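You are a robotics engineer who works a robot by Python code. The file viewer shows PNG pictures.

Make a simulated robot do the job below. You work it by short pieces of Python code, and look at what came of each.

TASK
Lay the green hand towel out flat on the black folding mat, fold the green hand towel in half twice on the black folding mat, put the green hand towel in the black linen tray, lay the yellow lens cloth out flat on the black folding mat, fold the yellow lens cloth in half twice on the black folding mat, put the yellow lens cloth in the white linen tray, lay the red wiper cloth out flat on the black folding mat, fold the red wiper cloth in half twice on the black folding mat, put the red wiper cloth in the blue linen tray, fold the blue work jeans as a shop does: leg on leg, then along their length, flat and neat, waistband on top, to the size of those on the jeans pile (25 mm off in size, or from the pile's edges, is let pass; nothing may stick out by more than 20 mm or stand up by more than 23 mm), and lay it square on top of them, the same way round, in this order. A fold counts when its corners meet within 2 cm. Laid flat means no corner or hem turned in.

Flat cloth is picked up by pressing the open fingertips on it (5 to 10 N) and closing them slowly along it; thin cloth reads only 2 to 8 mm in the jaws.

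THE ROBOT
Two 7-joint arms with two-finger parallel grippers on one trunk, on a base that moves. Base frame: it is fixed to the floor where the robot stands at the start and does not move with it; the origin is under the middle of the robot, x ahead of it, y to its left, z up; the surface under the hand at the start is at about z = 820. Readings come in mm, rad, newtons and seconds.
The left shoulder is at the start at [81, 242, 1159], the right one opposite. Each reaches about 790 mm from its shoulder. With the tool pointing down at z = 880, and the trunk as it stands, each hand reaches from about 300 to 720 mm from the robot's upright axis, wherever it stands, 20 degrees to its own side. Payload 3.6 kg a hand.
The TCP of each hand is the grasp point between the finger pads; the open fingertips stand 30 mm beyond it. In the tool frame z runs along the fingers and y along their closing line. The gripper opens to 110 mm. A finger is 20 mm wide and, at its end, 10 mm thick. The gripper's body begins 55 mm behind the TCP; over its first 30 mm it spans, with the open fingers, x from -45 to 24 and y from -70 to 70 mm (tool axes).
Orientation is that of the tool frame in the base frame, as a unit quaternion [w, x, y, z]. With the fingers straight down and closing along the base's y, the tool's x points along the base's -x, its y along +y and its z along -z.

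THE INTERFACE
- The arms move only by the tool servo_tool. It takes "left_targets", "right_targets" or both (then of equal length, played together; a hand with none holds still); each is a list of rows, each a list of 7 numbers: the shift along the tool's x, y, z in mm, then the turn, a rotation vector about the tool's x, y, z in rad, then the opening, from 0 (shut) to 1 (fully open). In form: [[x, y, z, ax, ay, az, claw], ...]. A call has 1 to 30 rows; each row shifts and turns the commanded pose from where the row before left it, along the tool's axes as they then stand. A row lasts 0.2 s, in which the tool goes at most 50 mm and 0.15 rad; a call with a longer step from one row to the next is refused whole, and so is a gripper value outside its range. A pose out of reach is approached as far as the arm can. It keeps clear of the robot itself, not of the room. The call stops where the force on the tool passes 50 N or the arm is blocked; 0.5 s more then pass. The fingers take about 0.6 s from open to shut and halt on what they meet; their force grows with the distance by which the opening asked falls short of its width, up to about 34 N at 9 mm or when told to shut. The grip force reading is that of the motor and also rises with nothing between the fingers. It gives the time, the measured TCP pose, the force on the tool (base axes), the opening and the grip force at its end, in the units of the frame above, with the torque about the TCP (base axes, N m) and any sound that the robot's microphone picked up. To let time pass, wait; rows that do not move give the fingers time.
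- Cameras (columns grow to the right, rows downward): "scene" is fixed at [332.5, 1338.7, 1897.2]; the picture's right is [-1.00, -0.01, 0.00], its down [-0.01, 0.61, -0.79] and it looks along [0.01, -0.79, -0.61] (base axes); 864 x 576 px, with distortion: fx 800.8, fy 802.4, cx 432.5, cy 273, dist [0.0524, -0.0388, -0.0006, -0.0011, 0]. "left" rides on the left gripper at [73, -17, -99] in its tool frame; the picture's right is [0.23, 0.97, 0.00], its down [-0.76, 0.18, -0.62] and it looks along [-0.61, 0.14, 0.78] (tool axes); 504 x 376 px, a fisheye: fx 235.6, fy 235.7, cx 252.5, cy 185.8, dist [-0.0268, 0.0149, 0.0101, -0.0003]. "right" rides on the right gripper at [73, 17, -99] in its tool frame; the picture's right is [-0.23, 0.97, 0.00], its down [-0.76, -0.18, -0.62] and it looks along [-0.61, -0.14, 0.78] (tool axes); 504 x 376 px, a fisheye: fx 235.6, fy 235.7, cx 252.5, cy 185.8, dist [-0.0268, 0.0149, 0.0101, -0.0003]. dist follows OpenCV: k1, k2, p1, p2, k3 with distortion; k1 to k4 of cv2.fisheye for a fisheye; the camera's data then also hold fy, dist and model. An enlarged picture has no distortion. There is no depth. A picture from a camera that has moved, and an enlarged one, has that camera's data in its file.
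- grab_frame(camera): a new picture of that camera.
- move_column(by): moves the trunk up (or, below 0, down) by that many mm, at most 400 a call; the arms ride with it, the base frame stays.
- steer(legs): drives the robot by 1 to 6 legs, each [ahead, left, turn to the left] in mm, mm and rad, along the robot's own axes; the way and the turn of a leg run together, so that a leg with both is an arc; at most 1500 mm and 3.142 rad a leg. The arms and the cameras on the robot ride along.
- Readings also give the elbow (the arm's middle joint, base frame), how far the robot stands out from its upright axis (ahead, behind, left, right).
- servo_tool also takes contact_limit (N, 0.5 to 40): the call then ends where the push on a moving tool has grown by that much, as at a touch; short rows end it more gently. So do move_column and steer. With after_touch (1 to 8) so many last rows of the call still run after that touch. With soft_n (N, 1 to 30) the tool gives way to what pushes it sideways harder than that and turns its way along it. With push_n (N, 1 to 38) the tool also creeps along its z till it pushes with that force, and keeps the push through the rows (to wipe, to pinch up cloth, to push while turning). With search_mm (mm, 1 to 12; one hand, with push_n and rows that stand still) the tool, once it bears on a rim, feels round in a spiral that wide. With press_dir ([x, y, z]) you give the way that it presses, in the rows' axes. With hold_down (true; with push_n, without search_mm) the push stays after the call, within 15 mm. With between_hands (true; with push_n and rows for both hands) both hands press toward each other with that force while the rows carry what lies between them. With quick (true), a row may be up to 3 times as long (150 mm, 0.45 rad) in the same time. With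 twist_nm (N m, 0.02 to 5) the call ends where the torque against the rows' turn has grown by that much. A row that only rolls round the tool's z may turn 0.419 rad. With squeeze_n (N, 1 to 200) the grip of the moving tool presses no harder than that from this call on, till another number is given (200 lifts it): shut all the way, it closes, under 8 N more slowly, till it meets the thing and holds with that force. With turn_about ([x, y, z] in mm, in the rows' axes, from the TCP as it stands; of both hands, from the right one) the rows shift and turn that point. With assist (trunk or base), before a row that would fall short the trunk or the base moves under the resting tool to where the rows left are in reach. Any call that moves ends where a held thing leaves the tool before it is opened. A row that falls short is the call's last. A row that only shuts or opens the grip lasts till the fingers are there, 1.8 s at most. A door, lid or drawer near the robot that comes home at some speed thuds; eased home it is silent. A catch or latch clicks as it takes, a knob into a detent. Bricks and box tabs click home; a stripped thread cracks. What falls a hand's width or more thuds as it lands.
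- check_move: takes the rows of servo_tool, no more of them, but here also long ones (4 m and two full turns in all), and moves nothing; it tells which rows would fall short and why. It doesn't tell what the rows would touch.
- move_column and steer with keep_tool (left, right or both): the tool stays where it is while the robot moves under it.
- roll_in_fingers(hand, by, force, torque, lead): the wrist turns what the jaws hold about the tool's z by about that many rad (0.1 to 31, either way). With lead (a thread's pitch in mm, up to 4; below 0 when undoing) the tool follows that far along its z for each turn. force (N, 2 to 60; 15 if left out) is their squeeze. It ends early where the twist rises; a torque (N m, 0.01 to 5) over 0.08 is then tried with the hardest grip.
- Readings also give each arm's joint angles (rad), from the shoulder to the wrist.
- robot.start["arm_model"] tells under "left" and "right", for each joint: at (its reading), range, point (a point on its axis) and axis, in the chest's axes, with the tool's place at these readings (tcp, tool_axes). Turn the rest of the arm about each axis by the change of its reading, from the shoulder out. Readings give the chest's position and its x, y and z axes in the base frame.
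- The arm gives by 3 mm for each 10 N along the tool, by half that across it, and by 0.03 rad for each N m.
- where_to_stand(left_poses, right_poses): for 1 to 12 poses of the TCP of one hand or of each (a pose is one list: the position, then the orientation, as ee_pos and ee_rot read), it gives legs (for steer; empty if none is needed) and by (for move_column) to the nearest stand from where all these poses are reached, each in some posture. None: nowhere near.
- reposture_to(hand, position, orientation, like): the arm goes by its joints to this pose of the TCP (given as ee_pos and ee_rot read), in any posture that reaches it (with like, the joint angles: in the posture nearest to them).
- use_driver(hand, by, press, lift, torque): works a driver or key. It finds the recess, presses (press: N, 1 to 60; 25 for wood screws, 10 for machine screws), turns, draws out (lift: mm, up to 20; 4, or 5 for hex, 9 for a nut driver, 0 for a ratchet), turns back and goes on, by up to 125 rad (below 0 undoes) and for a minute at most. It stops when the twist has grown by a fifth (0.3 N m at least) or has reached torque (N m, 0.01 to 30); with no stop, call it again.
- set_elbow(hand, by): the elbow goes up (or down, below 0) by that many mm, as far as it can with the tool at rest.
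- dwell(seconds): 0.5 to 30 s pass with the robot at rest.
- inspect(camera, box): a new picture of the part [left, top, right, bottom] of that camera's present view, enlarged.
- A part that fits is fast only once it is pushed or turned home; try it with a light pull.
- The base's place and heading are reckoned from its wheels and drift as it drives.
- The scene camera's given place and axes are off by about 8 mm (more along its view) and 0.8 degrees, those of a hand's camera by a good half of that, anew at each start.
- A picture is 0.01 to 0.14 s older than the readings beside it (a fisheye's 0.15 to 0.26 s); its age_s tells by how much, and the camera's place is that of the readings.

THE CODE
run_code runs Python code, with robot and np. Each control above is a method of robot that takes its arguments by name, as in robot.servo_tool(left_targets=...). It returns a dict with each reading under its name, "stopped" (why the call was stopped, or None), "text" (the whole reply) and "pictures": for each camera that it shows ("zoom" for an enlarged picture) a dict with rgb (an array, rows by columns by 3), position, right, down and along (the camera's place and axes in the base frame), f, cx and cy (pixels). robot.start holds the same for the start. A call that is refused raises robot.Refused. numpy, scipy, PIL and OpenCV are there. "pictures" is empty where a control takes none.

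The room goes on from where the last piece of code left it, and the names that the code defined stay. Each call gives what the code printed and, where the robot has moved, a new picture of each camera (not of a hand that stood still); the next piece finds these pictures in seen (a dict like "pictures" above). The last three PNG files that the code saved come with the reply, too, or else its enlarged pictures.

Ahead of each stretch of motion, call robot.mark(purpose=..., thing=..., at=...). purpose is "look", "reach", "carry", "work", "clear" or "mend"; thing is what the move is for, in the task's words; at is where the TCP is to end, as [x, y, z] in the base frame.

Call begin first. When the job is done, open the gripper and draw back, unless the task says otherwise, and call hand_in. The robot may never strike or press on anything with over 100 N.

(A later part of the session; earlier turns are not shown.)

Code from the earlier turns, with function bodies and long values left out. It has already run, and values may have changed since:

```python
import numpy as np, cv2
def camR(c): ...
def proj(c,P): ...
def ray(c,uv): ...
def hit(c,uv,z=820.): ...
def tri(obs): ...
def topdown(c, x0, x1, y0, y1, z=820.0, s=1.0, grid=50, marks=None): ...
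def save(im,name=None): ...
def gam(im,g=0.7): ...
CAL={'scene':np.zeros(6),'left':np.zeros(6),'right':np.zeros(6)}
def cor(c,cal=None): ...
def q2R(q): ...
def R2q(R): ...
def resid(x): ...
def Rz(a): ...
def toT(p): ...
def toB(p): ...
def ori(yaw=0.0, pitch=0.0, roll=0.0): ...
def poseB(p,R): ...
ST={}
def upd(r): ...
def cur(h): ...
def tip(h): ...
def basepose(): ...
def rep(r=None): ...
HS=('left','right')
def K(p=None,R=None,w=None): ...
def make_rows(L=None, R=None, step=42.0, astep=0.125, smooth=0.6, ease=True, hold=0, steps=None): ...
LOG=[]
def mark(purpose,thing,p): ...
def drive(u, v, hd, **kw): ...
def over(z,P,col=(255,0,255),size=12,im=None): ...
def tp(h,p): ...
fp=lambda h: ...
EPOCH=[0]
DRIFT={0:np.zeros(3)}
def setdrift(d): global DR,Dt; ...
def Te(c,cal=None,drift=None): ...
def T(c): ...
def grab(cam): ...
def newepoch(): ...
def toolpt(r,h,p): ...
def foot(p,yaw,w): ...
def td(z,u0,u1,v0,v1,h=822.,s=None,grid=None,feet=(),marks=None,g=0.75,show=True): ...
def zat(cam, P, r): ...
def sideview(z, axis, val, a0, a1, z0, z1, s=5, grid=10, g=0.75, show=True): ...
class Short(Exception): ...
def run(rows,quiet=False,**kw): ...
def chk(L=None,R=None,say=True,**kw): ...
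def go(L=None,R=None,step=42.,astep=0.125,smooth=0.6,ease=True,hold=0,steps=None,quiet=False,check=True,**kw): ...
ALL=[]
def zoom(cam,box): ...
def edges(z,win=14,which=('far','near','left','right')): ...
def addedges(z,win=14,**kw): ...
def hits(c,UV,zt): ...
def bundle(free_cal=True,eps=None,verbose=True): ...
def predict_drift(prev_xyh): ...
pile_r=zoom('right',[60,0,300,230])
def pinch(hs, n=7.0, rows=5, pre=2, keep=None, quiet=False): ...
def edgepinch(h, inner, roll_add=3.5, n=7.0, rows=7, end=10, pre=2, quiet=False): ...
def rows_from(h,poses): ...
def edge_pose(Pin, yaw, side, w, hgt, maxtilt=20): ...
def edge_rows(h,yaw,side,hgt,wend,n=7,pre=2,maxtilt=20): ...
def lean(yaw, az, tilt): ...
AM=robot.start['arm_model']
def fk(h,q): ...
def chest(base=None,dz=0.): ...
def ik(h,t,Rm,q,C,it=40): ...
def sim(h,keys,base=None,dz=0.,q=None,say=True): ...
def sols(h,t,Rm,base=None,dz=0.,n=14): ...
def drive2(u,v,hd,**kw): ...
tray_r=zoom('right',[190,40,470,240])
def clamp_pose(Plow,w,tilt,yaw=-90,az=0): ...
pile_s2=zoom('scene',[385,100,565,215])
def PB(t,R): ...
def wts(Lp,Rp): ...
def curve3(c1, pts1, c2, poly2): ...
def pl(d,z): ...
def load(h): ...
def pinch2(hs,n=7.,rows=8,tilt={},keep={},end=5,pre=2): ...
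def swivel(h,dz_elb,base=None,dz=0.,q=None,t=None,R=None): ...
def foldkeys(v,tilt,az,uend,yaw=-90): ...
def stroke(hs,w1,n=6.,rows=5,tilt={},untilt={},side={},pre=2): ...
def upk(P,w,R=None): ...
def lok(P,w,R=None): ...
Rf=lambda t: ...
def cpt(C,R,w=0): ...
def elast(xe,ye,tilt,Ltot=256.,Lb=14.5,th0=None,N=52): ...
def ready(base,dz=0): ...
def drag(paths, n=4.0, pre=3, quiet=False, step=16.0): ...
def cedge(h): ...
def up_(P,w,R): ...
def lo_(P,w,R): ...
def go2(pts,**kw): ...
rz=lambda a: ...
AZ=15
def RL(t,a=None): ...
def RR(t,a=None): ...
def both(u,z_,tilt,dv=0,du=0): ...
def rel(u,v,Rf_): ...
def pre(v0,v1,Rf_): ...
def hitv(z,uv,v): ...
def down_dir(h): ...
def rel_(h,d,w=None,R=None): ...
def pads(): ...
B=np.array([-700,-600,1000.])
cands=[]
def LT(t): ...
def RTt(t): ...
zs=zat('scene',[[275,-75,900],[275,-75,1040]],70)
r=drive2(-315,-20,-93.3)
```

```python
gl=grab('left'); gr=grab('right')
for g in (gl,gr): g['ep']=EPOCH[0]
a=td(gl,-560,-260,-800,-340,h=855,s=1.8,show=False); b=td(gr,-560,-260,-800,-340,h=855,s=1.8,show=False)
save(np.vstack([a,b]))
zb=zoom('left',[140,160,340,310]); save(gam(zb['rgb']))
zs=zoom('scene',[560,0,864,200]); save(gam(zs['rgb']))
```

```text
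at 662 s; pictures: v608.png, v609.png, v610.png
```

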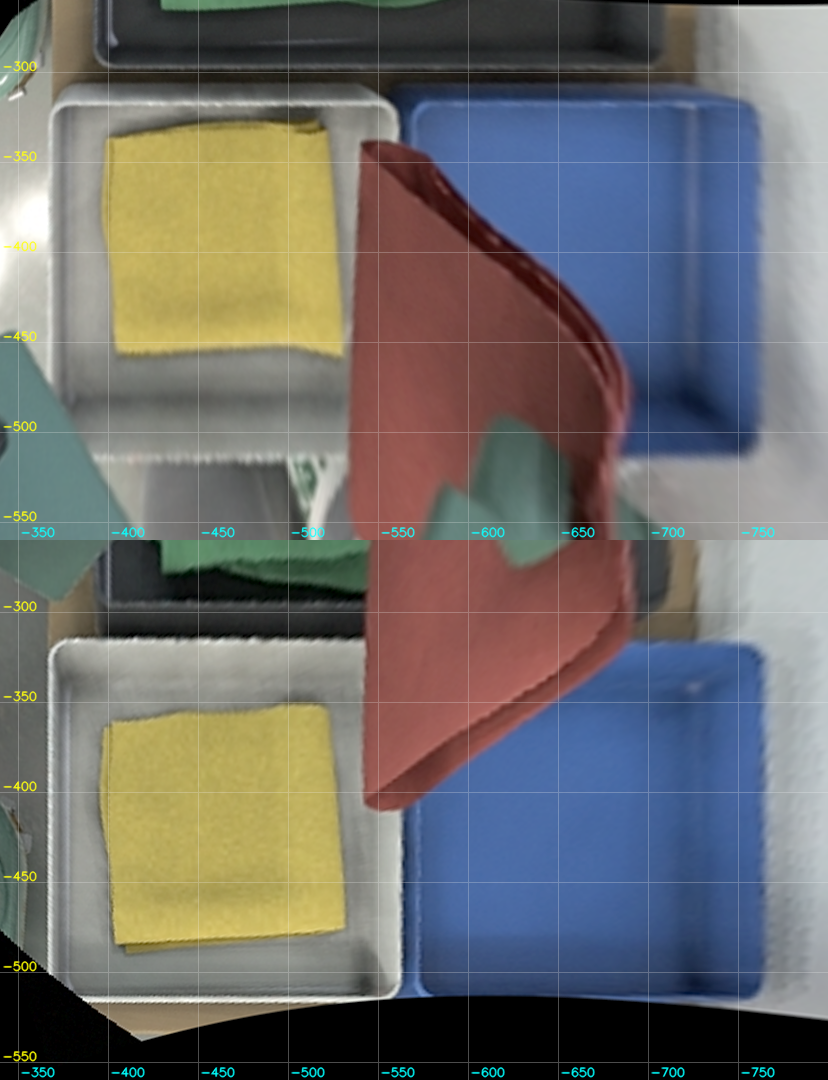

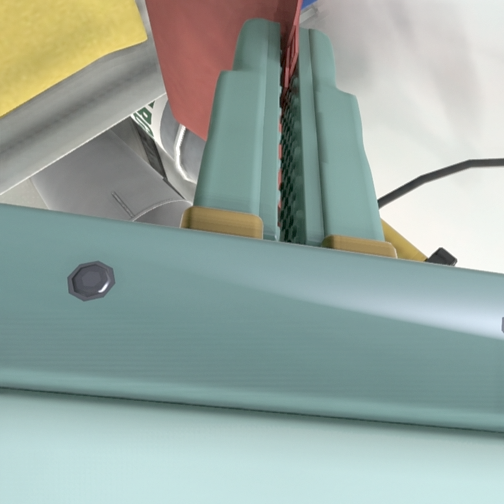

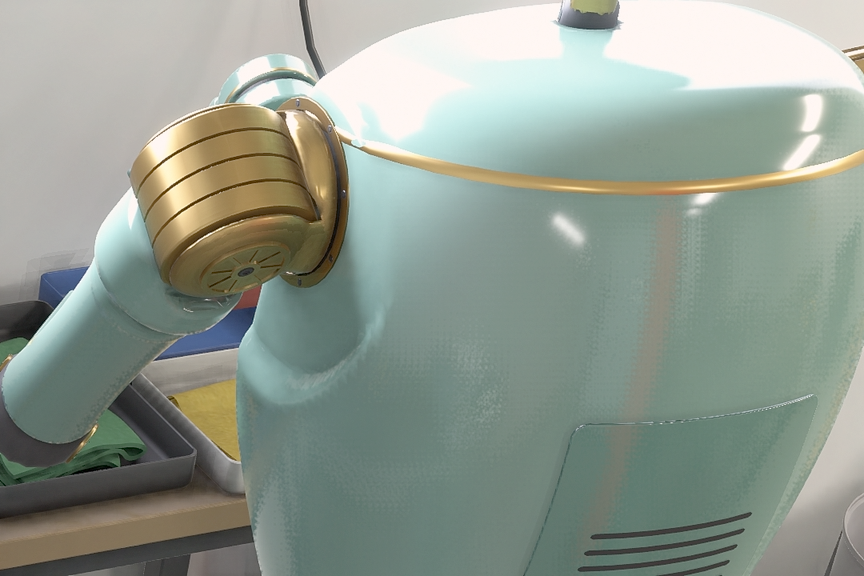

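```python
def TE(z): return Te(z,CAL,DRIFT) if z.get('ep',EPOCH[0])!=EPOCH[0] else T(z)
out=[]
for nm,z in list(globals().items()):
    if isinstance(z,dict) and 'rgb' in z and 'cam' in z and z['cam']!='scene':
        try:
            c=TE(z); H,W=z['rgb'].shape[:2]
            for B in ([-650,-600,700.],[-650,-600,1000.]):
                uv=proj(c,np.array(B))
                if 5<uv[0]<W-5 and 5<uv[1]<H-5: print(nm,z['cam'],z.get('ep'),B,uv.round(0),np.round(c['position']))
        except Exception as e: pass
for i,z in enumerate(ALL):
    if z['cam']=='scene': continue
    c=TE(z); H,W=z['rgb'].shape[:2]
    for B in ([-650,-600,700.],[-650,-600,1000.]):
        uv=proj(c,np.array(B))
        if 5<uv[0]<W-5 and 5<uv[1]<H-5: print(i,z['cam'],z.get('ep'),B,uv.round(0),np.round(c['position']))
st=robot.start['pictures']; print(st.keys())
save(gam(st['scene']['rgb']))
```

```text
gl left 10 [-650, -600, 700.0] [192. 161.] [-225. -420. 1109.]
gl left 10 [-650, -600, 1000.0] [277. 239.] [-225. -420. 1109.]
tray_r right 4 [-650, -600, 700.0] [ 12. 327.] [-438. -318. 1192.]
zl2 left 6 [-650, -600, 700.0] [365. 306.] [-298. -442. 1001.]
zb left 10 [-650, -600, 700.0] [157.  69.] [-225. -420. 1109.]
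zb left 10 [-650, -600, 1000.0] [341. 236.] [-225. -420. 1109.]
57 right 4 [-650, -600, 700.0] [ 12. 327.] [-438. -318. 1192.]
65 right 4 [-650, -600, 700.0] [ 25. 407.] [-436. -317. 1193.]
69 left 4 [-650, -600, 700.0] [159. 484.] [-116. -387.  931.]
70 left 4 [-650, -600, 700.0] [240. 393.] [-114. -356. 1049.]
266 right 5 [-650, -600, 700.0] [ 95. 325.] [ 315. -123.  956.]
400 right 6 [-650, -600, 700.0] [ 28. 436.] [-632. -283. 1126.]
403 left 6 [-650, -600, 700.0] [365. 306.] [-298. -442. 1001.]
405 right 7 [-650, -600, 700.0] [ 74. 466.] [-703. -158. 1127.]
407 left 7 [-650, -600, 700.0] [159. 372.] [-326. -478.  955.]
408 right 7 [-650, -600, 700.0] [ 43. 499.] [-703. -160. 1126.]
409 left 7 [-650, -600, 700.0] [374. 320.] [-256. -409. 1035.]
500 left 10 [-650, -600, 700.0] [157.  69.] [-225. -420. 1109.]
500 left 10 [-650, -600, 1000.0] [341. 236.] [-225. -420. 1109.]
dict_keys(['scene', 'right', 'left'])
at 662 s; pictures: v611.png
```

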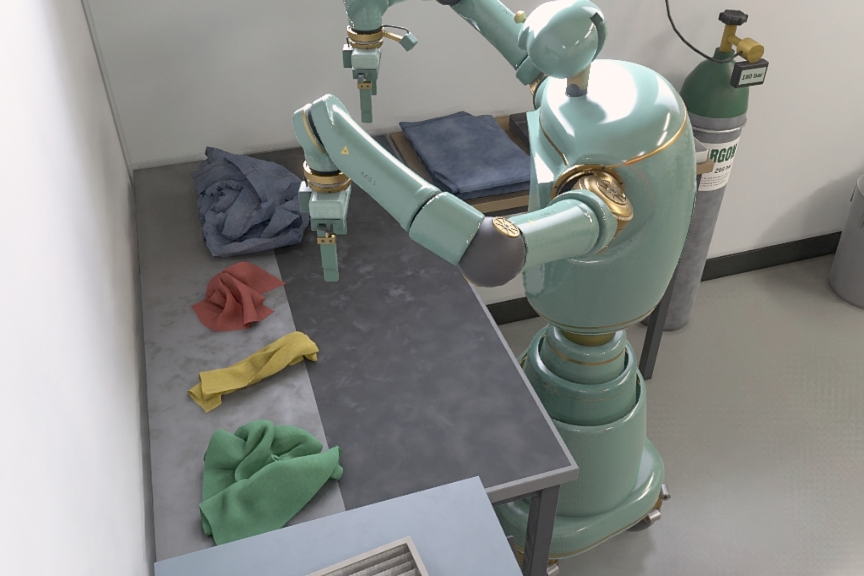

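```python
s0=dict(st['scene']); s0['cam']='scene'; c0=T(s0)
print('floor front',hit(c0,(670,331),0),'right',hit(c0,(690,320),0))
def hitv2(c,uv,v): r=ray(c,uv); return c['position']+r*(v-c['position'][1])/r[1]
for v in (-600,-650,-690):
    print(v,[ (n,hitv2(c0,uv,v).round(0)) for n,uv in (('L',(681,100)),('R',(749,105)),('top',(733,15)),('valve',(728,45)),('reg',(752,50)),('gauge',(750,73)),('hose',(668,20)),('base',(668,315)))])
zb2=zat('left',[[-650,-640,700],[-650,-640,1150]],150); save(gam(zb2['rgb']))
save(gam(ALL[407]['rgb'])); save(gam(ALL[70]['rgb']))
```

```text
floor front [-700.2864 -565.8193    0.    ] right [-798.3452 -595.5366    0.    ]
-600 [('L', array([-564., -600.,  879.])), ('R', array([-799., -600.,  828.])), ('top', array([-667., -600., 1107.])), ('valve', array([-675., -600., 1024.])), ('reg', array([-758., -600.,  999.])), ('gauge', array([-772., -600.,  930.])), ('hose', array([-471., -600., 1117.])), ('base', array([-703., -600.,   45.]))]
-650 [('L', array([-601., -650.,  851.])), ('R', array([-843., -650.,  798.])), ('top', array([-707., -650., 1085.])), ('valve', array([-715., -650.,  999.])), ('reg', array([-801., -650.,  974.])), ('gauge', array([-815., -650.,  903.])), ('hose', array([-505., -650., 1095.])), ('base', array([-744., -650.,   -8.]))]
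-690 [('L', array([-631., -690.,  827.])), ('R', array([-878., -690.,  774.])), ('top', array([-739., -690., 1067.])), ('valve', array([-748., -690.,  980.])), ('reg', array([-835., -690.,  954.])), ('gauge', array([-850., -690.,  881.])), ('hose', array([-533., -690., 1077.])), ('base', array([-777., -690.,  -50.]))]
at 662 s; pictures: v612.png, v613.png, v614.png
```

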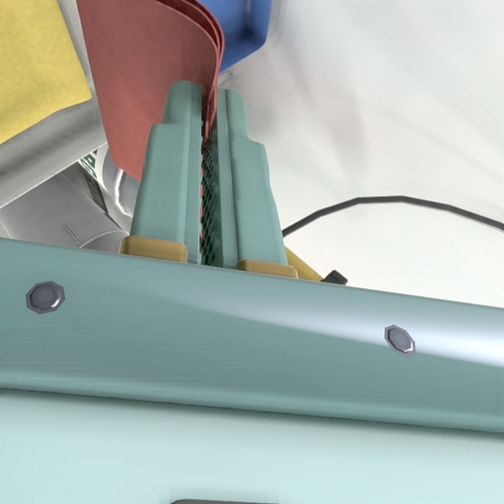

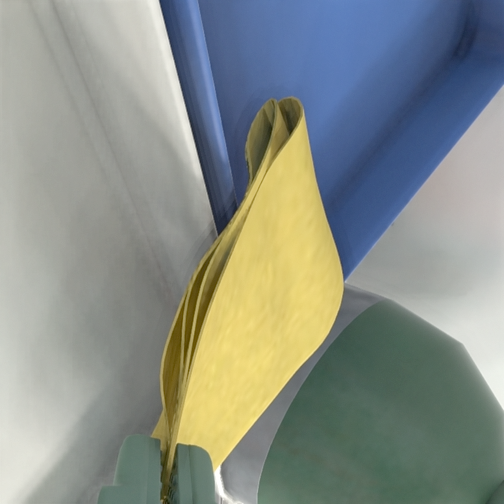

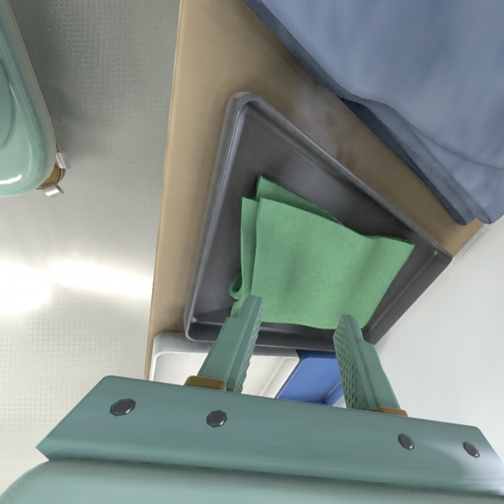

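```python
hl=np.array([(297,222),(315,211),(335,204),(357,203),(380,208),(405,219),(430,234),(455,250),(480,267),(500,280)],float)
hlf=np.array([hl[i]+(hl[i+1]-hl[i])*t for i in range(len(hl)-1) for t in np.linspace(0,1,20)])
for uv in ((712,59),(695,50),(680,36),(670,20),(666,3)):
    best=min((tri([(c0,uv),(T(gl),q)])[1][0],k) for k,q in enumerate(hlf)); print(uv,tri([(c0,uv),(T(gl),hlf[best[1]])])[0].round(0),round(best[0],1))
print('cloth bottom',tri([(T(gl),(185,75)),(T(gr),(185,75))]) if 0 else '')
for h in HS: print(h,tip(h),cur(h)[0]+cur(h)[1]@np.array([73,0,-99]))
zl=zat('left',[[-310,-505,915]],50); save(gam(zl['rgb']))
```

```text
(712, 59) [-675. -663.  979.] 19.3
(695, 50) [-590. -624. 1015.] 2.9
(680, 36) [-563. -664. 1039.] 0.1
(670, 20) [-543. -696. 1074.] 0.1
(666, 3) [-534. -716. 1114.] 0.2
cloth bottom 
left [-324.2052 -491.6987 1031.0372] [-226.4359 -426.9102 1121.6662]
right [-421.925  -487.0852 1030.1933] [-512.8768 -413.6852 1121.3537]
at 662 s; pictures: v615.png
```

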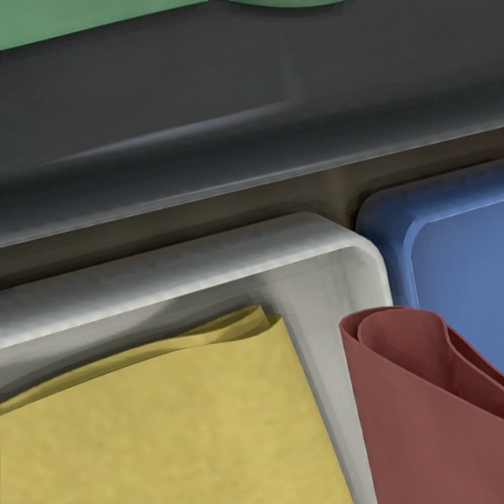

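```python
zh=zoom('right',[10,0,130,90]); save(gam(zh['rgb']))
for P in ([-590,-624,1015],[-563,-664,1039],[-543,-696,1074],[-534,-716,1114]): print(proj(T(zh),np.array(P,float)).round(0),proj(T(gr),np.array(P,float)).round(0))
zh2=zoom('left',[280,180,504,330]); save(gam(zh2['rgb']))
save(gam(cv2.resize(st['scene']['rgb'][0:140,630:800],None,fx=5,fy=5,interpolation=cv2.INTER_CUBIC)))
```

```text
[392.  73.] [143. -58.]
[351. 224.] [111. -16.]
[289. 302.] [78. 18.]
[201. 338.] [46. 42.]
at 662 s; pictures: v616.png, v617.png, v618.png
```

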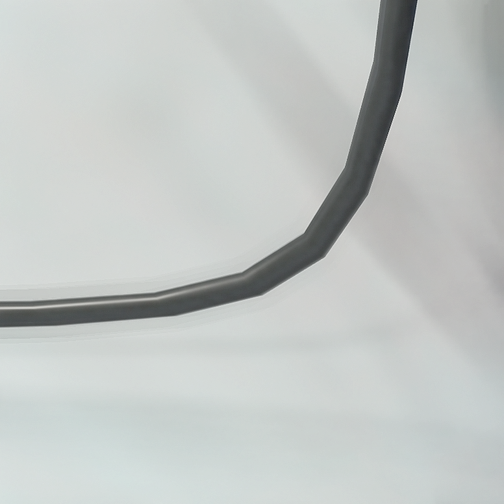

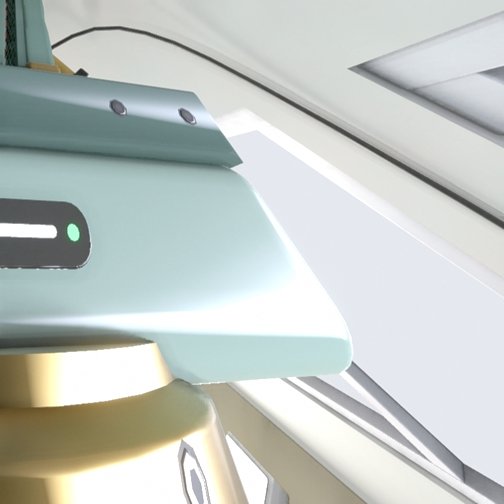

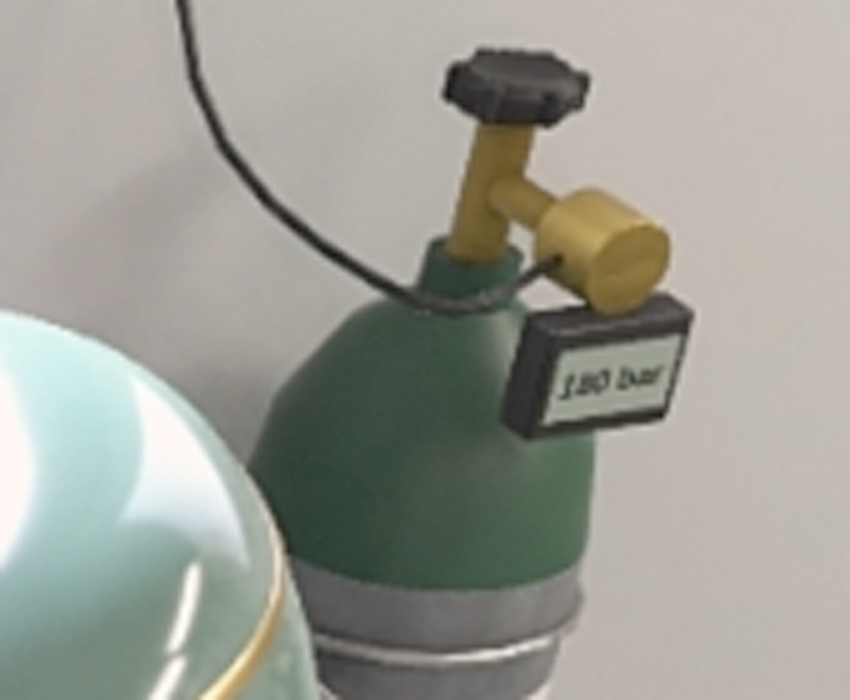

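```python
hr=np.array([(398,0),(390,90),(358,180),(317,244),(255,283),(160,303),(0,314)],float)
hrf=np.array([hr[i]+(hr[i+1]-hr[i])*t for i in range(len(hr)-1) for t in np.linspace(0,1,25)])
HOSE=[]
for uv5 in ((430,305),(340,260),(270,205),(225,150),(195,80),(183,5)):
    uv=(630+uv5[0]/5,uv5[1]/5)
    e,k=min((tri([(c0,uv),(T(zh),q)])[1][0],k) for k,q in enumerate(hrf)); P=tri([(c0,uv),(T(zh),hrf[k])])[0]
    e2,k2=min((tri([(c0,uv),(T(gl),q)])[1][0],k) for k,q in enumerate(hlf)); P2=tri([(c0,uv),(T(gl),hlf[k2])])[0]
    print(uv,P.round(0),round(e,1),P2.round(0),round(e2,1))
    if e<3: HOSE.append(P)
    if e2<3: HOSE.append(P2)
HOSE=np.array(HOSE+[[-625,-600,1005],[-660,-580,1010]])
def pair(u,v,z_,tilt,hd):
    d=Rz(np.radians(hd))@np.array([0,49.0,0]); c=np.array([u,v,z_])
    return K(c+d,lean(hd-90-AZ,hd-AZ,tilt),0),K(c-d,lean(hd+90+AZ,hd+AZ,tilt),0)
def clear(k):
    p=k[0]-30*k[1][:,2]; out=[]
    for loc,r in (([83,19,-111],28),([24,-70,-70],15),([24,70,-70],15),([0,0,-150],50)):
        out.append(round(float(np.linalg.norm(HOSE-(p+k[1]@np.array(loc)),axis=1).min()-r-4)))
    return out
for P in ((-405,-702,945,45,-98),(-400,-700,945,45,-102),(-400,-700,943,58,-102),(-398,-700,945,45,-105),(-405,-680,915,50,-100),(-410,-650,880,50,-97)): print(P,clear(pair(*P)[1]))
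```

```text
(716.0, 61.0) [-555. -489. 1057.] 15.4 [-695. -672.  971.] 23.1
(698.0, 52.0) [-605. -628. 1002.] 0.0 [-605. -630. 1008.] 6.2
(684.0, 41.0) [-579. -664. 1023.] 0.2 [-568. -649. 1030.] 0.3
(675.0, 30.0) [-565. -694. 1044.] 0.1 [-554. -680. 1051.] 0.4
(669.0, 16.0) [-553. -718. 1075.] 0.2 [-544. -705. 1081.] 0.0
(666.6, 1.0) [-548. -736. 1111.] 0.2 [-539. -723. 1116.] 0.0
(-405, -702, 945, 45, -98) [27, 52, 102, 80]
(-400, -700, 945, 45, -102) [42, 61, 116, 94]
(-400, -700, 943, 58, -102) [60, 69, 133, 104]
(-398, -700, 945, 45, -105) [52, 66, 124, 103]
(-405, -680, 915, 50, -100) [58, 66, 140, 100]
(-410, -650, 880, 50, -97) [73, 74, 165, 117]
at 662 s; pictures: none, as the robot has not moved
```

```python
print(np.linalg.norm(tip('left')-tip('right')))
def go3(pts,**kw):
    ks=[pair(*p) for p in pts]; return go(L=[k[0] for k in ks],R=[k[1] for k in ks],**kw)
pts=[(-392,-600,1005,45,-96),(-402,-685,975,47,-100),(-404,-707,952,48,-101)]
print([clear(pair(*p)[1]) for p in pts])
mark('carry','red wiper cloth',[-408,-615,840])
go3(pts,steps=[34,26,14],hold=1)
gl=grab('left'); gr=grab('right')
zl=zat('left',[[-410,-666,830]],110); save(gam(zl['rgb'])); zr=zat('right',[[-410,-666,830]],110); save(gam(zr['rgb']))
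```

```text
97.83225494419838
[[127, 134, 168, 179], [57, 67, 110, 109], [35, 55, 107, 88]]
L tip [-355.6 -715.7  949.8] z-ax [-0.32 -0.67 -0.67] yaw 154 w 3.1 F [-0.3  0.1  0.1] grip 34.2 elb [ -90. -354. 1081.]
R tip [-451.5 -699.   951.7] z-ax [ 0.05 -0.74 -0.67] yaw 4 w 3.6 F [0.4 0.4 0.3] grip 7.2 elb [-648. -314. 1084.]
t 665.8 base [-319.192  -21.188   -1.633]
at 666 s; pictures: scene, right, left, v619.png, v620.png
```

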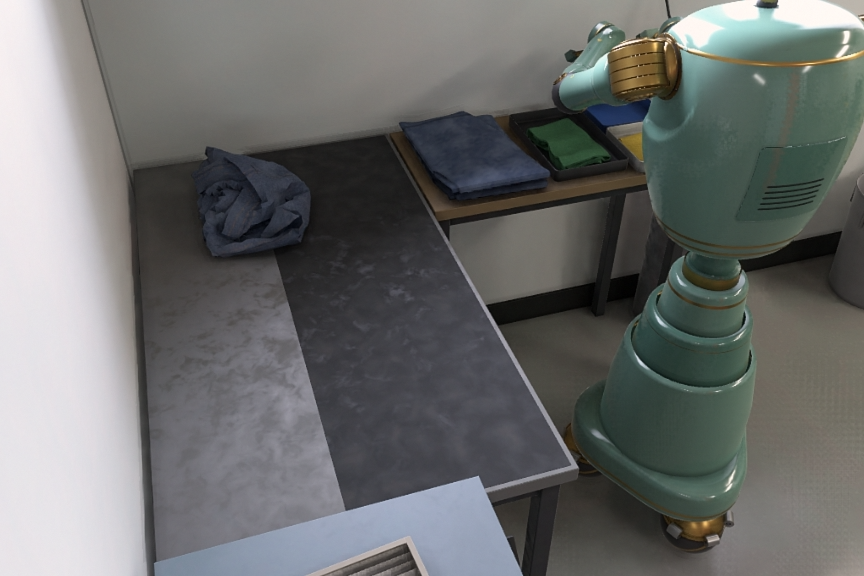

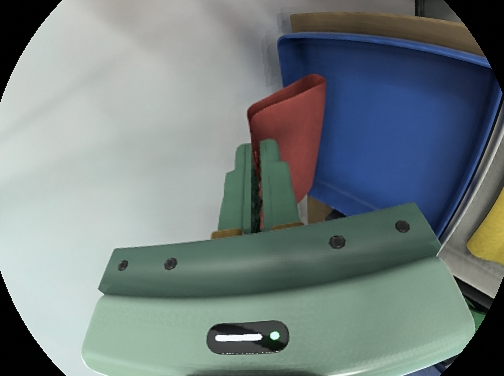

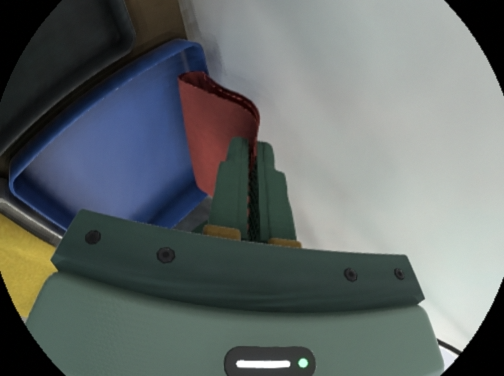

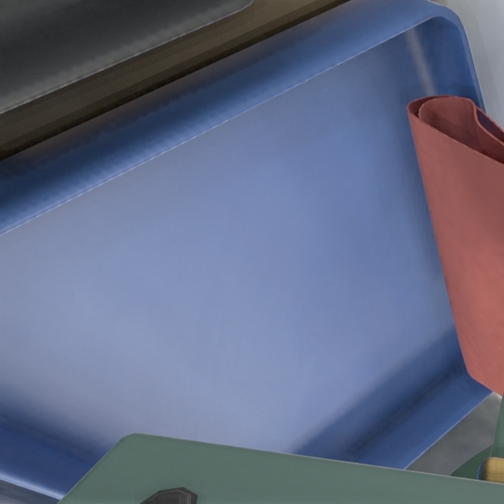

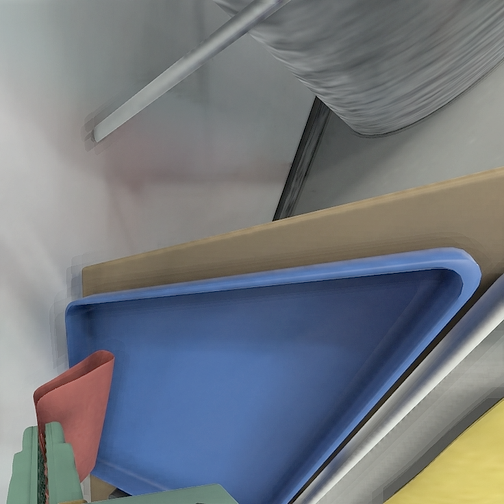

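```python
print('near-right rim corner',hit(T(zr),(474,262),855).round(0),'far-right',hit(T(zr),(68,303),855).round(0),'far-left',hit(T(zl),(452,8),855).round(0))
print('cloth bottom L',hit(T(zl),(428,98),832).round(0),'R',hit(T(zr),(104,351),832).round(0))
pts=[(-403,-703,940,47,-101),(-402,-691,922,46,-100),(-403,-672,898,43,-98),(-406,-649,872,39,-95),(-408,-629,854,34,-92.5),(-409,-617,844,29,-91)]
go3(pts,step=16,hold=1)
zl=zat('left',[[-380,-640,830]],90); save(gam(zl['rgb'])); zr=zat('right',[[-440,-640,830]],90); save(gam(zr['rgb']))
```

```text
near-right rim corner [-513. -573.  855.] far-right [-514. -760.  855.] far-left [-320. -759.  855.]
cloth bottom L [-355. -751.  832.] R [-469. -738.  832.]
L tip [-360.1 -618.   846.2] z-ax [-0.14 -0.46 -0.87] yaw 164 w 3.2 F [-1.6 -0.7  1.2] grip 34.1 elb [-116. -321. 1038.]
R tip [-457.5 -615.7  846.7] z-ax [ 0.12 -0.47 -0.88] yaw 14 w 3.9 F [ 2.3  0.4 -0.1] grip 6.9 elb [-670. -291. 1066.]
t 668.7 base [-319.192  -21.188   -1.633]
at 669 s; pictures: scene, right, left, v621.png, v622.png
```

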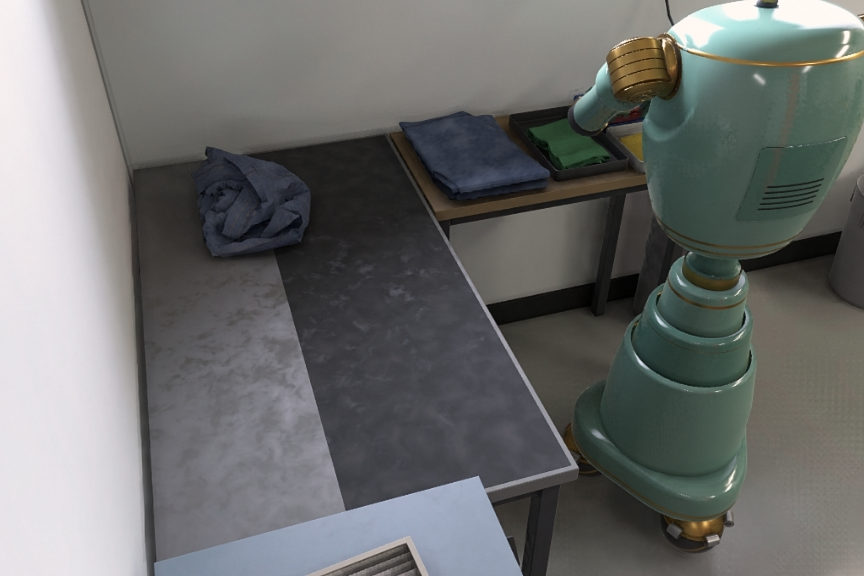

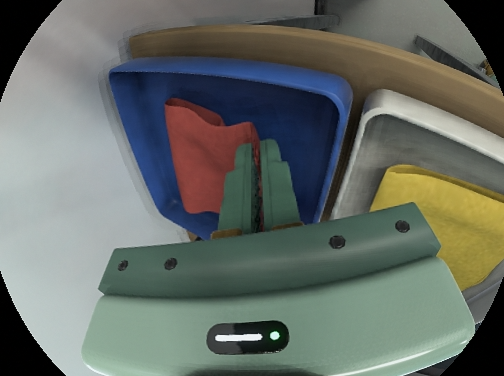

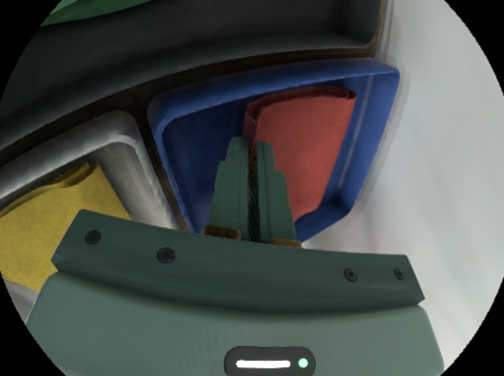

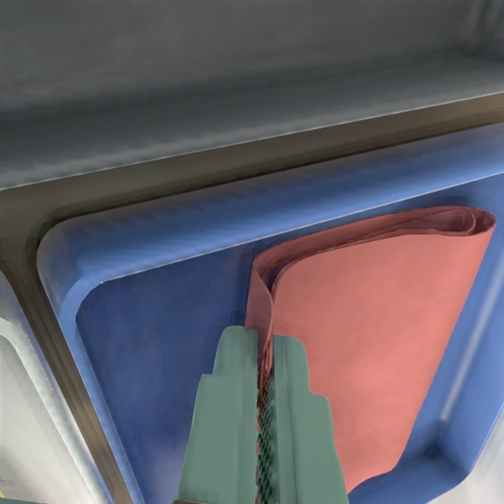

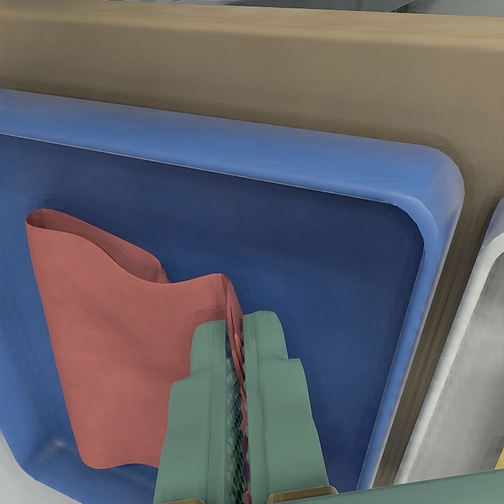

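```python
mark('clear','red wiper cloth',[-409,-590,950])
def rl(u,v,z_,t,w): 
    a,b=pair(u,v,z_,t,-91); return K(a[0],a[1],w),K(b[0],b[1],w)
ks=[rl(-409,-612,842,30,0),rl(-409,-612,843,29,16),rl(-409,-613,866,28,18),rl(-409,-606,905,30,22),rl(-409,-585,955,35,30)]
go(L=[k[0] for k in ks],R=[k[1] for k in ks],steps=[8,10,14,25,30],smooth=.4)
zl=zat('left',[[-400,-660,830]],95); save(gam(zl['rgb'])); zr=zat('right',[[-420,-660,830]],95); save(gam(zr['rgb']))
```

```text
L tip [-360.2 -585.5  954.4] z-ax [-0.16 -0.56 -0.82] yaw 164 w 29.9 F [ 1.  -0.4  0.9] grip 0.1 elb [-103. -310. 1029.]
R tip [-459.8 -584.4  954.8] z-ax [ 0.13 -0.56 -0.82] yaw 14 w 29.6 F [-0.3 -0.1  0.1] grip 0.1 elb [-709. -284. 1089.]
t 670.9 base [-319.192  -21.188   -1.633]
at 671 s; pictures: scene, right, left, v623.png, v624.png
```

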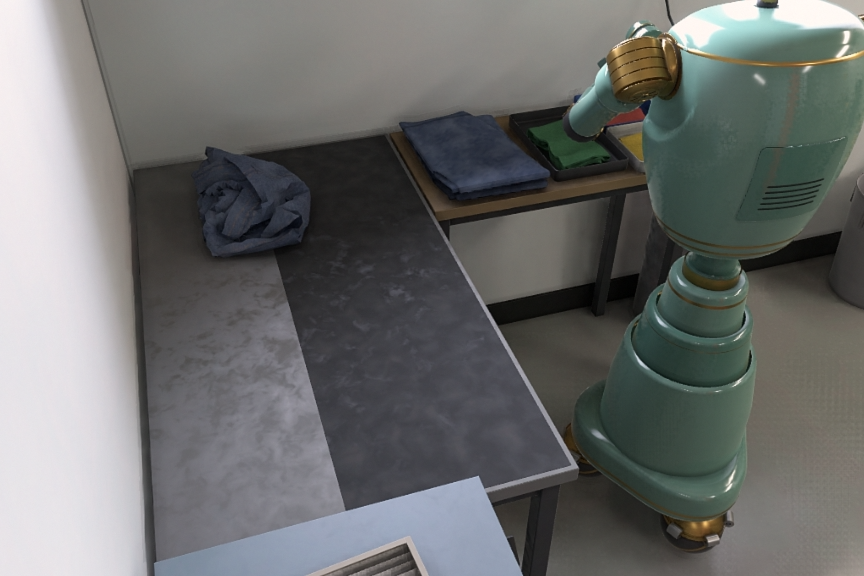

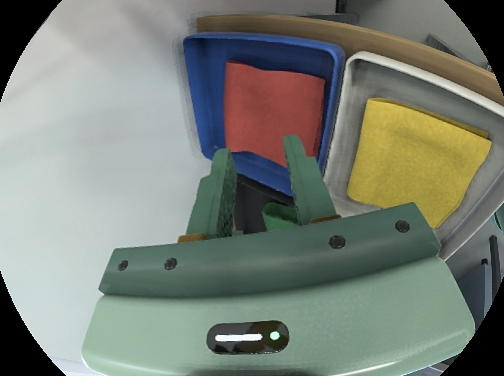

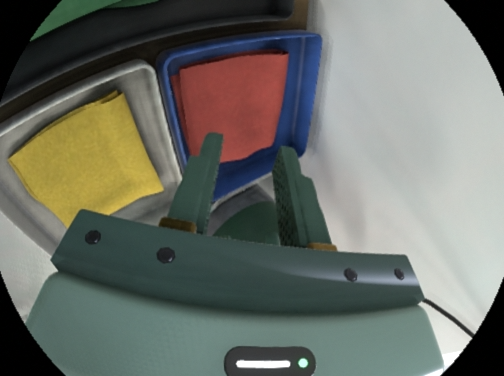

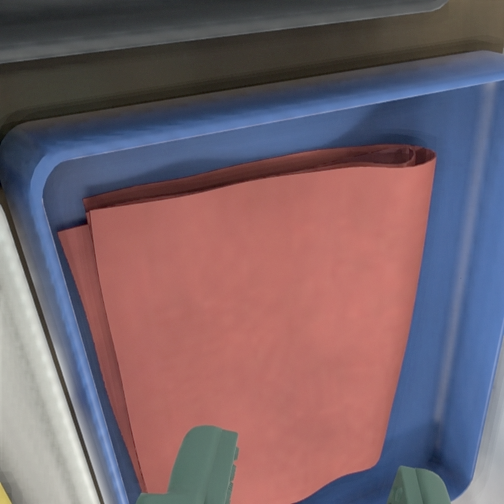

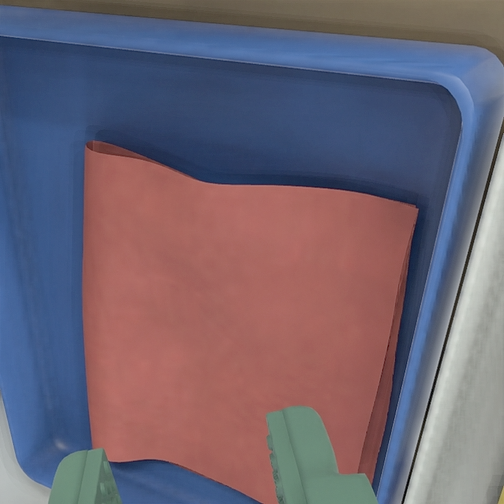

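```python
z4=zat('left',[[-345,-592,828]],25); save(gam(z4['rgb']))
c1=hit(T(zl),(85,199),826);c2=hit(T(zl),(58,232),827);c4=hit(T(zl),(89,210),830)
print(c1.round(1),c2.round(1),c4.round(1),[np.linalg.norm(a-b).round(1) for a,b in((c1,c2),(c1,c4),(c2,c4))])
zj=zoom('scene',[180,135,330,270]); save(gam(zj['rgb']))
zp=zoom('scene',[390,100,560,210]); save(gam(zp['rgb']))
```

```text
[-339.3 -589.2  826. ] [-346.2 -578.3  827. ] [-341.1 -588.4  830. ] [np.float64(12.9), np.float64(4.5), np.float64(11.7)]
at 671 s; pictures: v625.png, v626.png, v627.png
```

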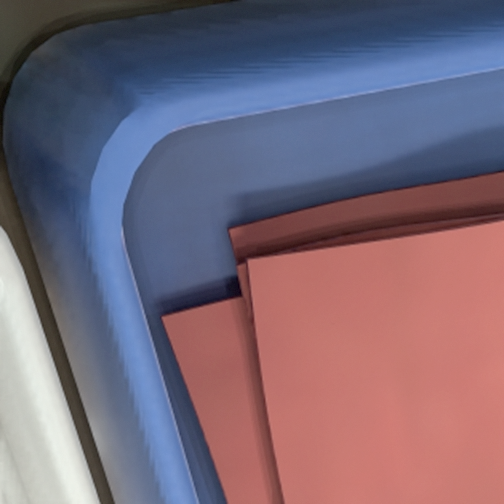

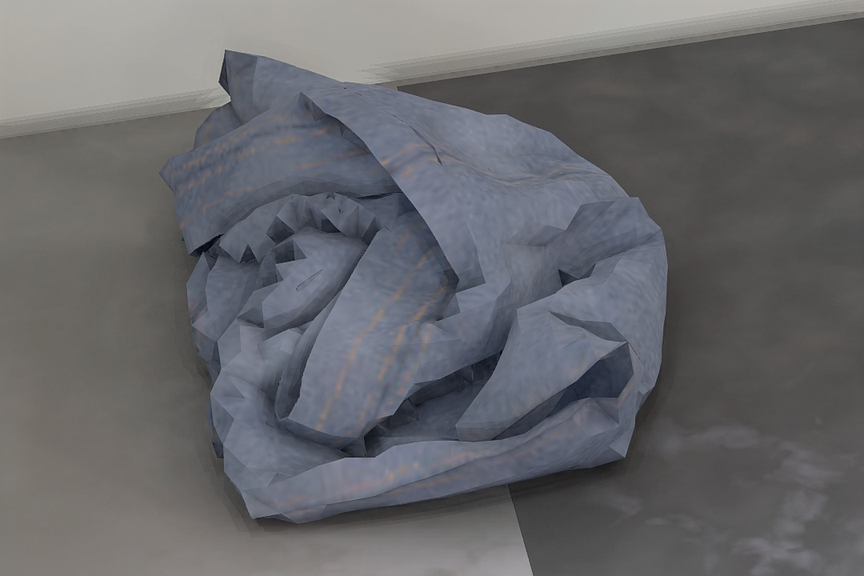

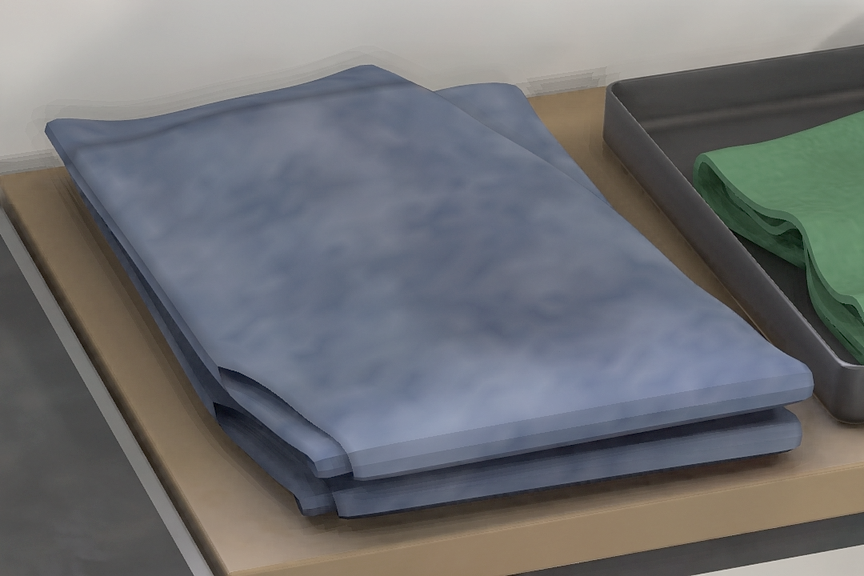

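```python
for i,z in enumerate(ALL):
    if z['cam']=='scene': continue
    c=TE(z); H,W=z['rgb'].shape[:2]; n=0
    for B in ([210,-740,866],[25,-745,866],[-55,-375,866],[165,-370,866],[80,-560,866]):
        uv=proj(c,np.array(B,float)); n+=(5<uv[0]<W-5 and 5<uv[1]<H-5)
    if n>=2: print(i,z['cam'],z.get('ep'),n,np.round(c['position']),round(z['f']))
save(gam(pile_r['rgb'])); save(gam(pile_s2['rgb']))
td(zp,-100,260,-790,-330,h=866)
```

```text
8 right 3 5 [ 139. -358. 1194.] 209
9 right 3 2 [ 139. -358. 1194.] 244
53 left 3 2 [ 255. -155. 1088.] 161
54 left 4 2 [ 253. -160. 1086.] 324
57 right 4 4 [-438. -318. 1192.] 257
58 left 4 2 [ 253. -160. 1086.] 161
65 right 4 4 [-436. -317. 1193.] 198
72 right 4 4 [-436. -317. 1193.] 359
77 right 4 2 [-436. -317. 1193.] 443
79 left 4 2 [-194. -369. 1007.] 249
81 right 4 2 [-436. -317. 1193.] 443
89 left 4 2 [-214. -342. 1001.] 324
91 left 4 2 [-204. -379. 1012.] 287
92 right 4 2 [-436. -317. 1193.] 443
126 right 5 4 [ 228. -271. 1194.] 118
166 left 5 4 [ 444.  233. 1047.] 477
266 right 5 5 [ 315. -123.  956.] 118
399 left 6 3 [ 251. -154. 1128.] 172
400 right 6 4 [-632. -283. 1126.] 214
at 671 s; pictures: v628.png, v629.png, v630.png
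```

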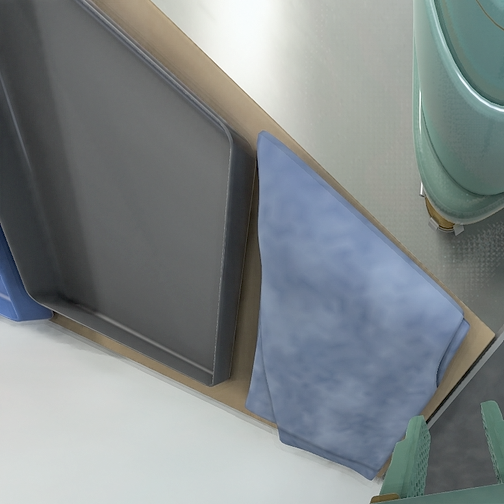

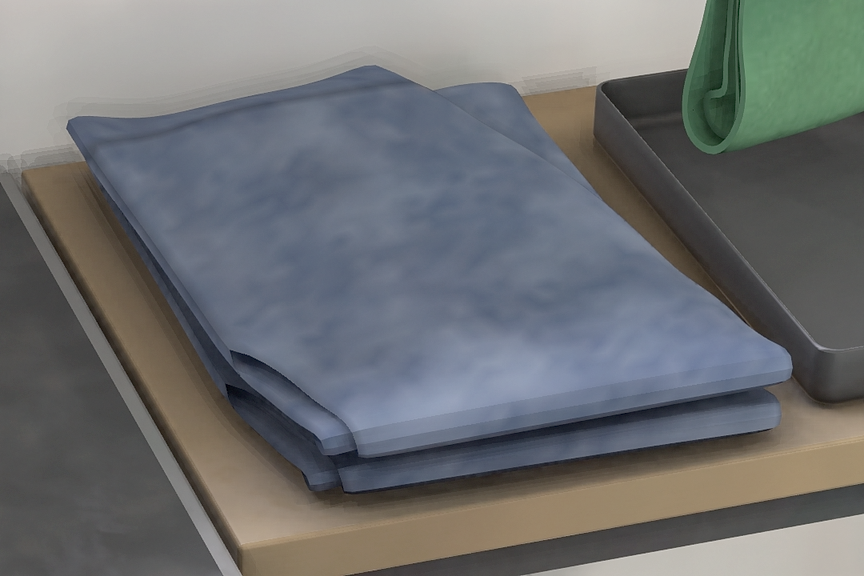

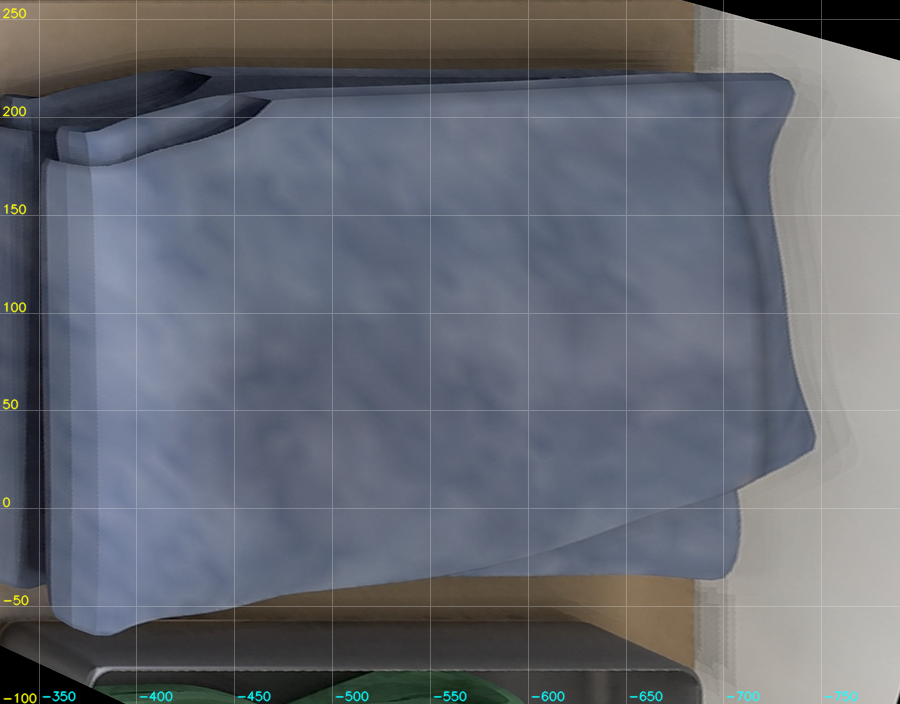

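```python
for i in (72,77,400): save(gam(ALL[i]['rgb'],.6))
```

```text
at 671 s; pictures: v631.png, v632.png, v633.png
```

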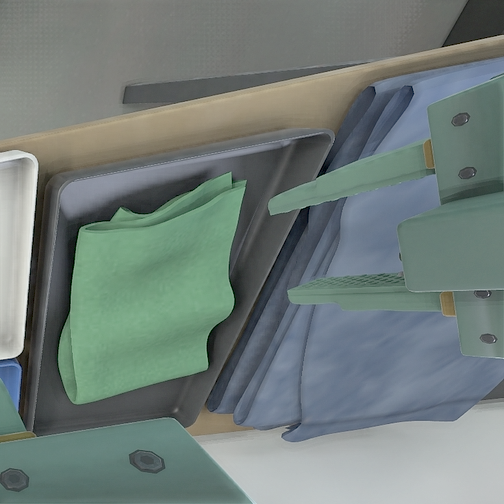

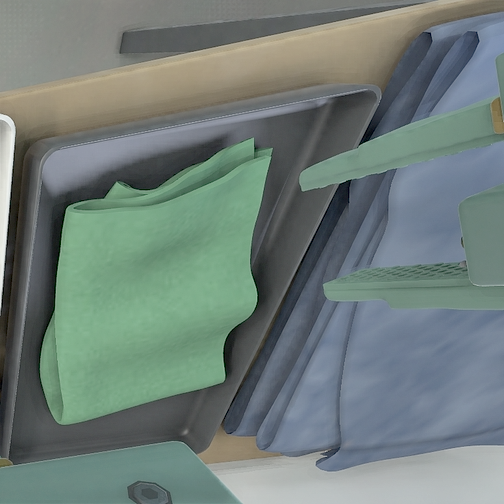

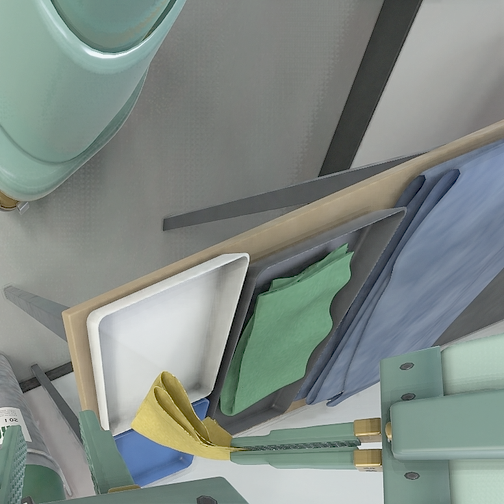

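```python
print(LOG[-1])
print(robot.start['text'][:1500])
print(AM['left']['range'],AM['right']['range'])
```

```text
time_s: 670.9
left_ee_pos: [-160.4, -688.1, 978.9]
left_ee_rot: [0.304, 0.953, 0.01, 0.005]
left_contact_force: [1.1, 0.0, 0.9]
left_torque: [0.01, 0.02, 0.0]
left_width: 29.9
left_finger_force: 0.1
left_joint angles: [0.819, 0.035, -0.836, 1.595, 0.794, -1.89, -0.302]
left_elbow: [4.2, -366.4, 1028.8]
right_ee_pos: [-264.1, -719.1, 979.4]
right_ee_rot: [0.078, -0.254, 0.92, -0.29]
right_contact_force: [-0.3, -0.2, 0.1]
right_torque: [0.0, 0.03, -0.03]
right_width: 29.6
right_finger_force: 0.1
right_joint angles: [1.012, 0.539, -1.08, 1.785, 1.101, -1.587, -0.347]
right_elbow: [-582.8, -520.5, 1088.8]
left joints allow a turn about the tool's z of: [3.142, -1.396]
right joints allow a turn about the tool's z of: [4.014, -3.316]
trunk travel left (down, up): [-365.0, 398.0]
robot x, y, heading: [-287.6, -154.3, -1.333]
stands out: [593.0, 327.0, 309.0, 453.0]
chest position: [-276.6, -187.6, 1251.3]
chest axes: [[0.2342, -0.9674, -0.0961], [0.9719, 0.2352, 0.0002], [0.0224, -0.0935, 0.9954]]
time_s: 0.0
left_ee_pos: [491.1, 331.7, 1166.3]
left_ee_rot: [0.0, 0.001, 1.0, 0.0]
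left_contact_force: [-0.2, -1.0, 0.3]
left_torque: [0.03, -0.01, -0.01]
left_width: 110.1
left_finger_force: 0.1
left_joint angles: [2.253, 0.949, -1.655, 1.587, 2.815, -2.433, 1.611]
left_elbow: [265.0, 479.2, 1258.2]
right_ee_pos: [473.2, -137.9, 1184.0]
right_ee_rot: [-0.001, 0.0, 1.0, 0.001]
right_contact_force: [-0.4, 0.4, 0.4]
right_torque: [-0.03, 0.01, -0.03]
right_width: 110.0
right_finger_force: 0.0
right_joint angles: [2.386, 0.52, -1.768, 1.602, -1.723, 2.086, -2.791]
right_elbow: [313.7, -372.7, 1323.9]
trunk travel left (down, up): [-275.0, 488.0]
robot x, y, heading: [1.1, -0.4, 0.002]
stands out: [541.0, 290.0, 546.0, 441.0]
chest position: [62.3, 0.9, 1161.6]
chest axes: [[0.9852, 0.0, -0.1713], [0.0, 1.0, -0.0001], [0.1713, 0.0001, 0.9852]]
[[-1.15192, 2.96706], [-0.40143, 2.56563], [-2.56563, 2.56563], [0.03491, 2.51327], [-2.86234, 2.86234], [-2.86234, 2.86234], [-3.00197, 3.00197]] [[-1.15192, 2.96706], [-0.40143, 2.56563], [-2.56563, 2.56563], [0.03491, 2.51327], [-2.86234, 2.86234], [-2.86234, 2.86234], [-3.00197, 3.00197]]
at 671 s; pictures: none, as the robot has not moved
```

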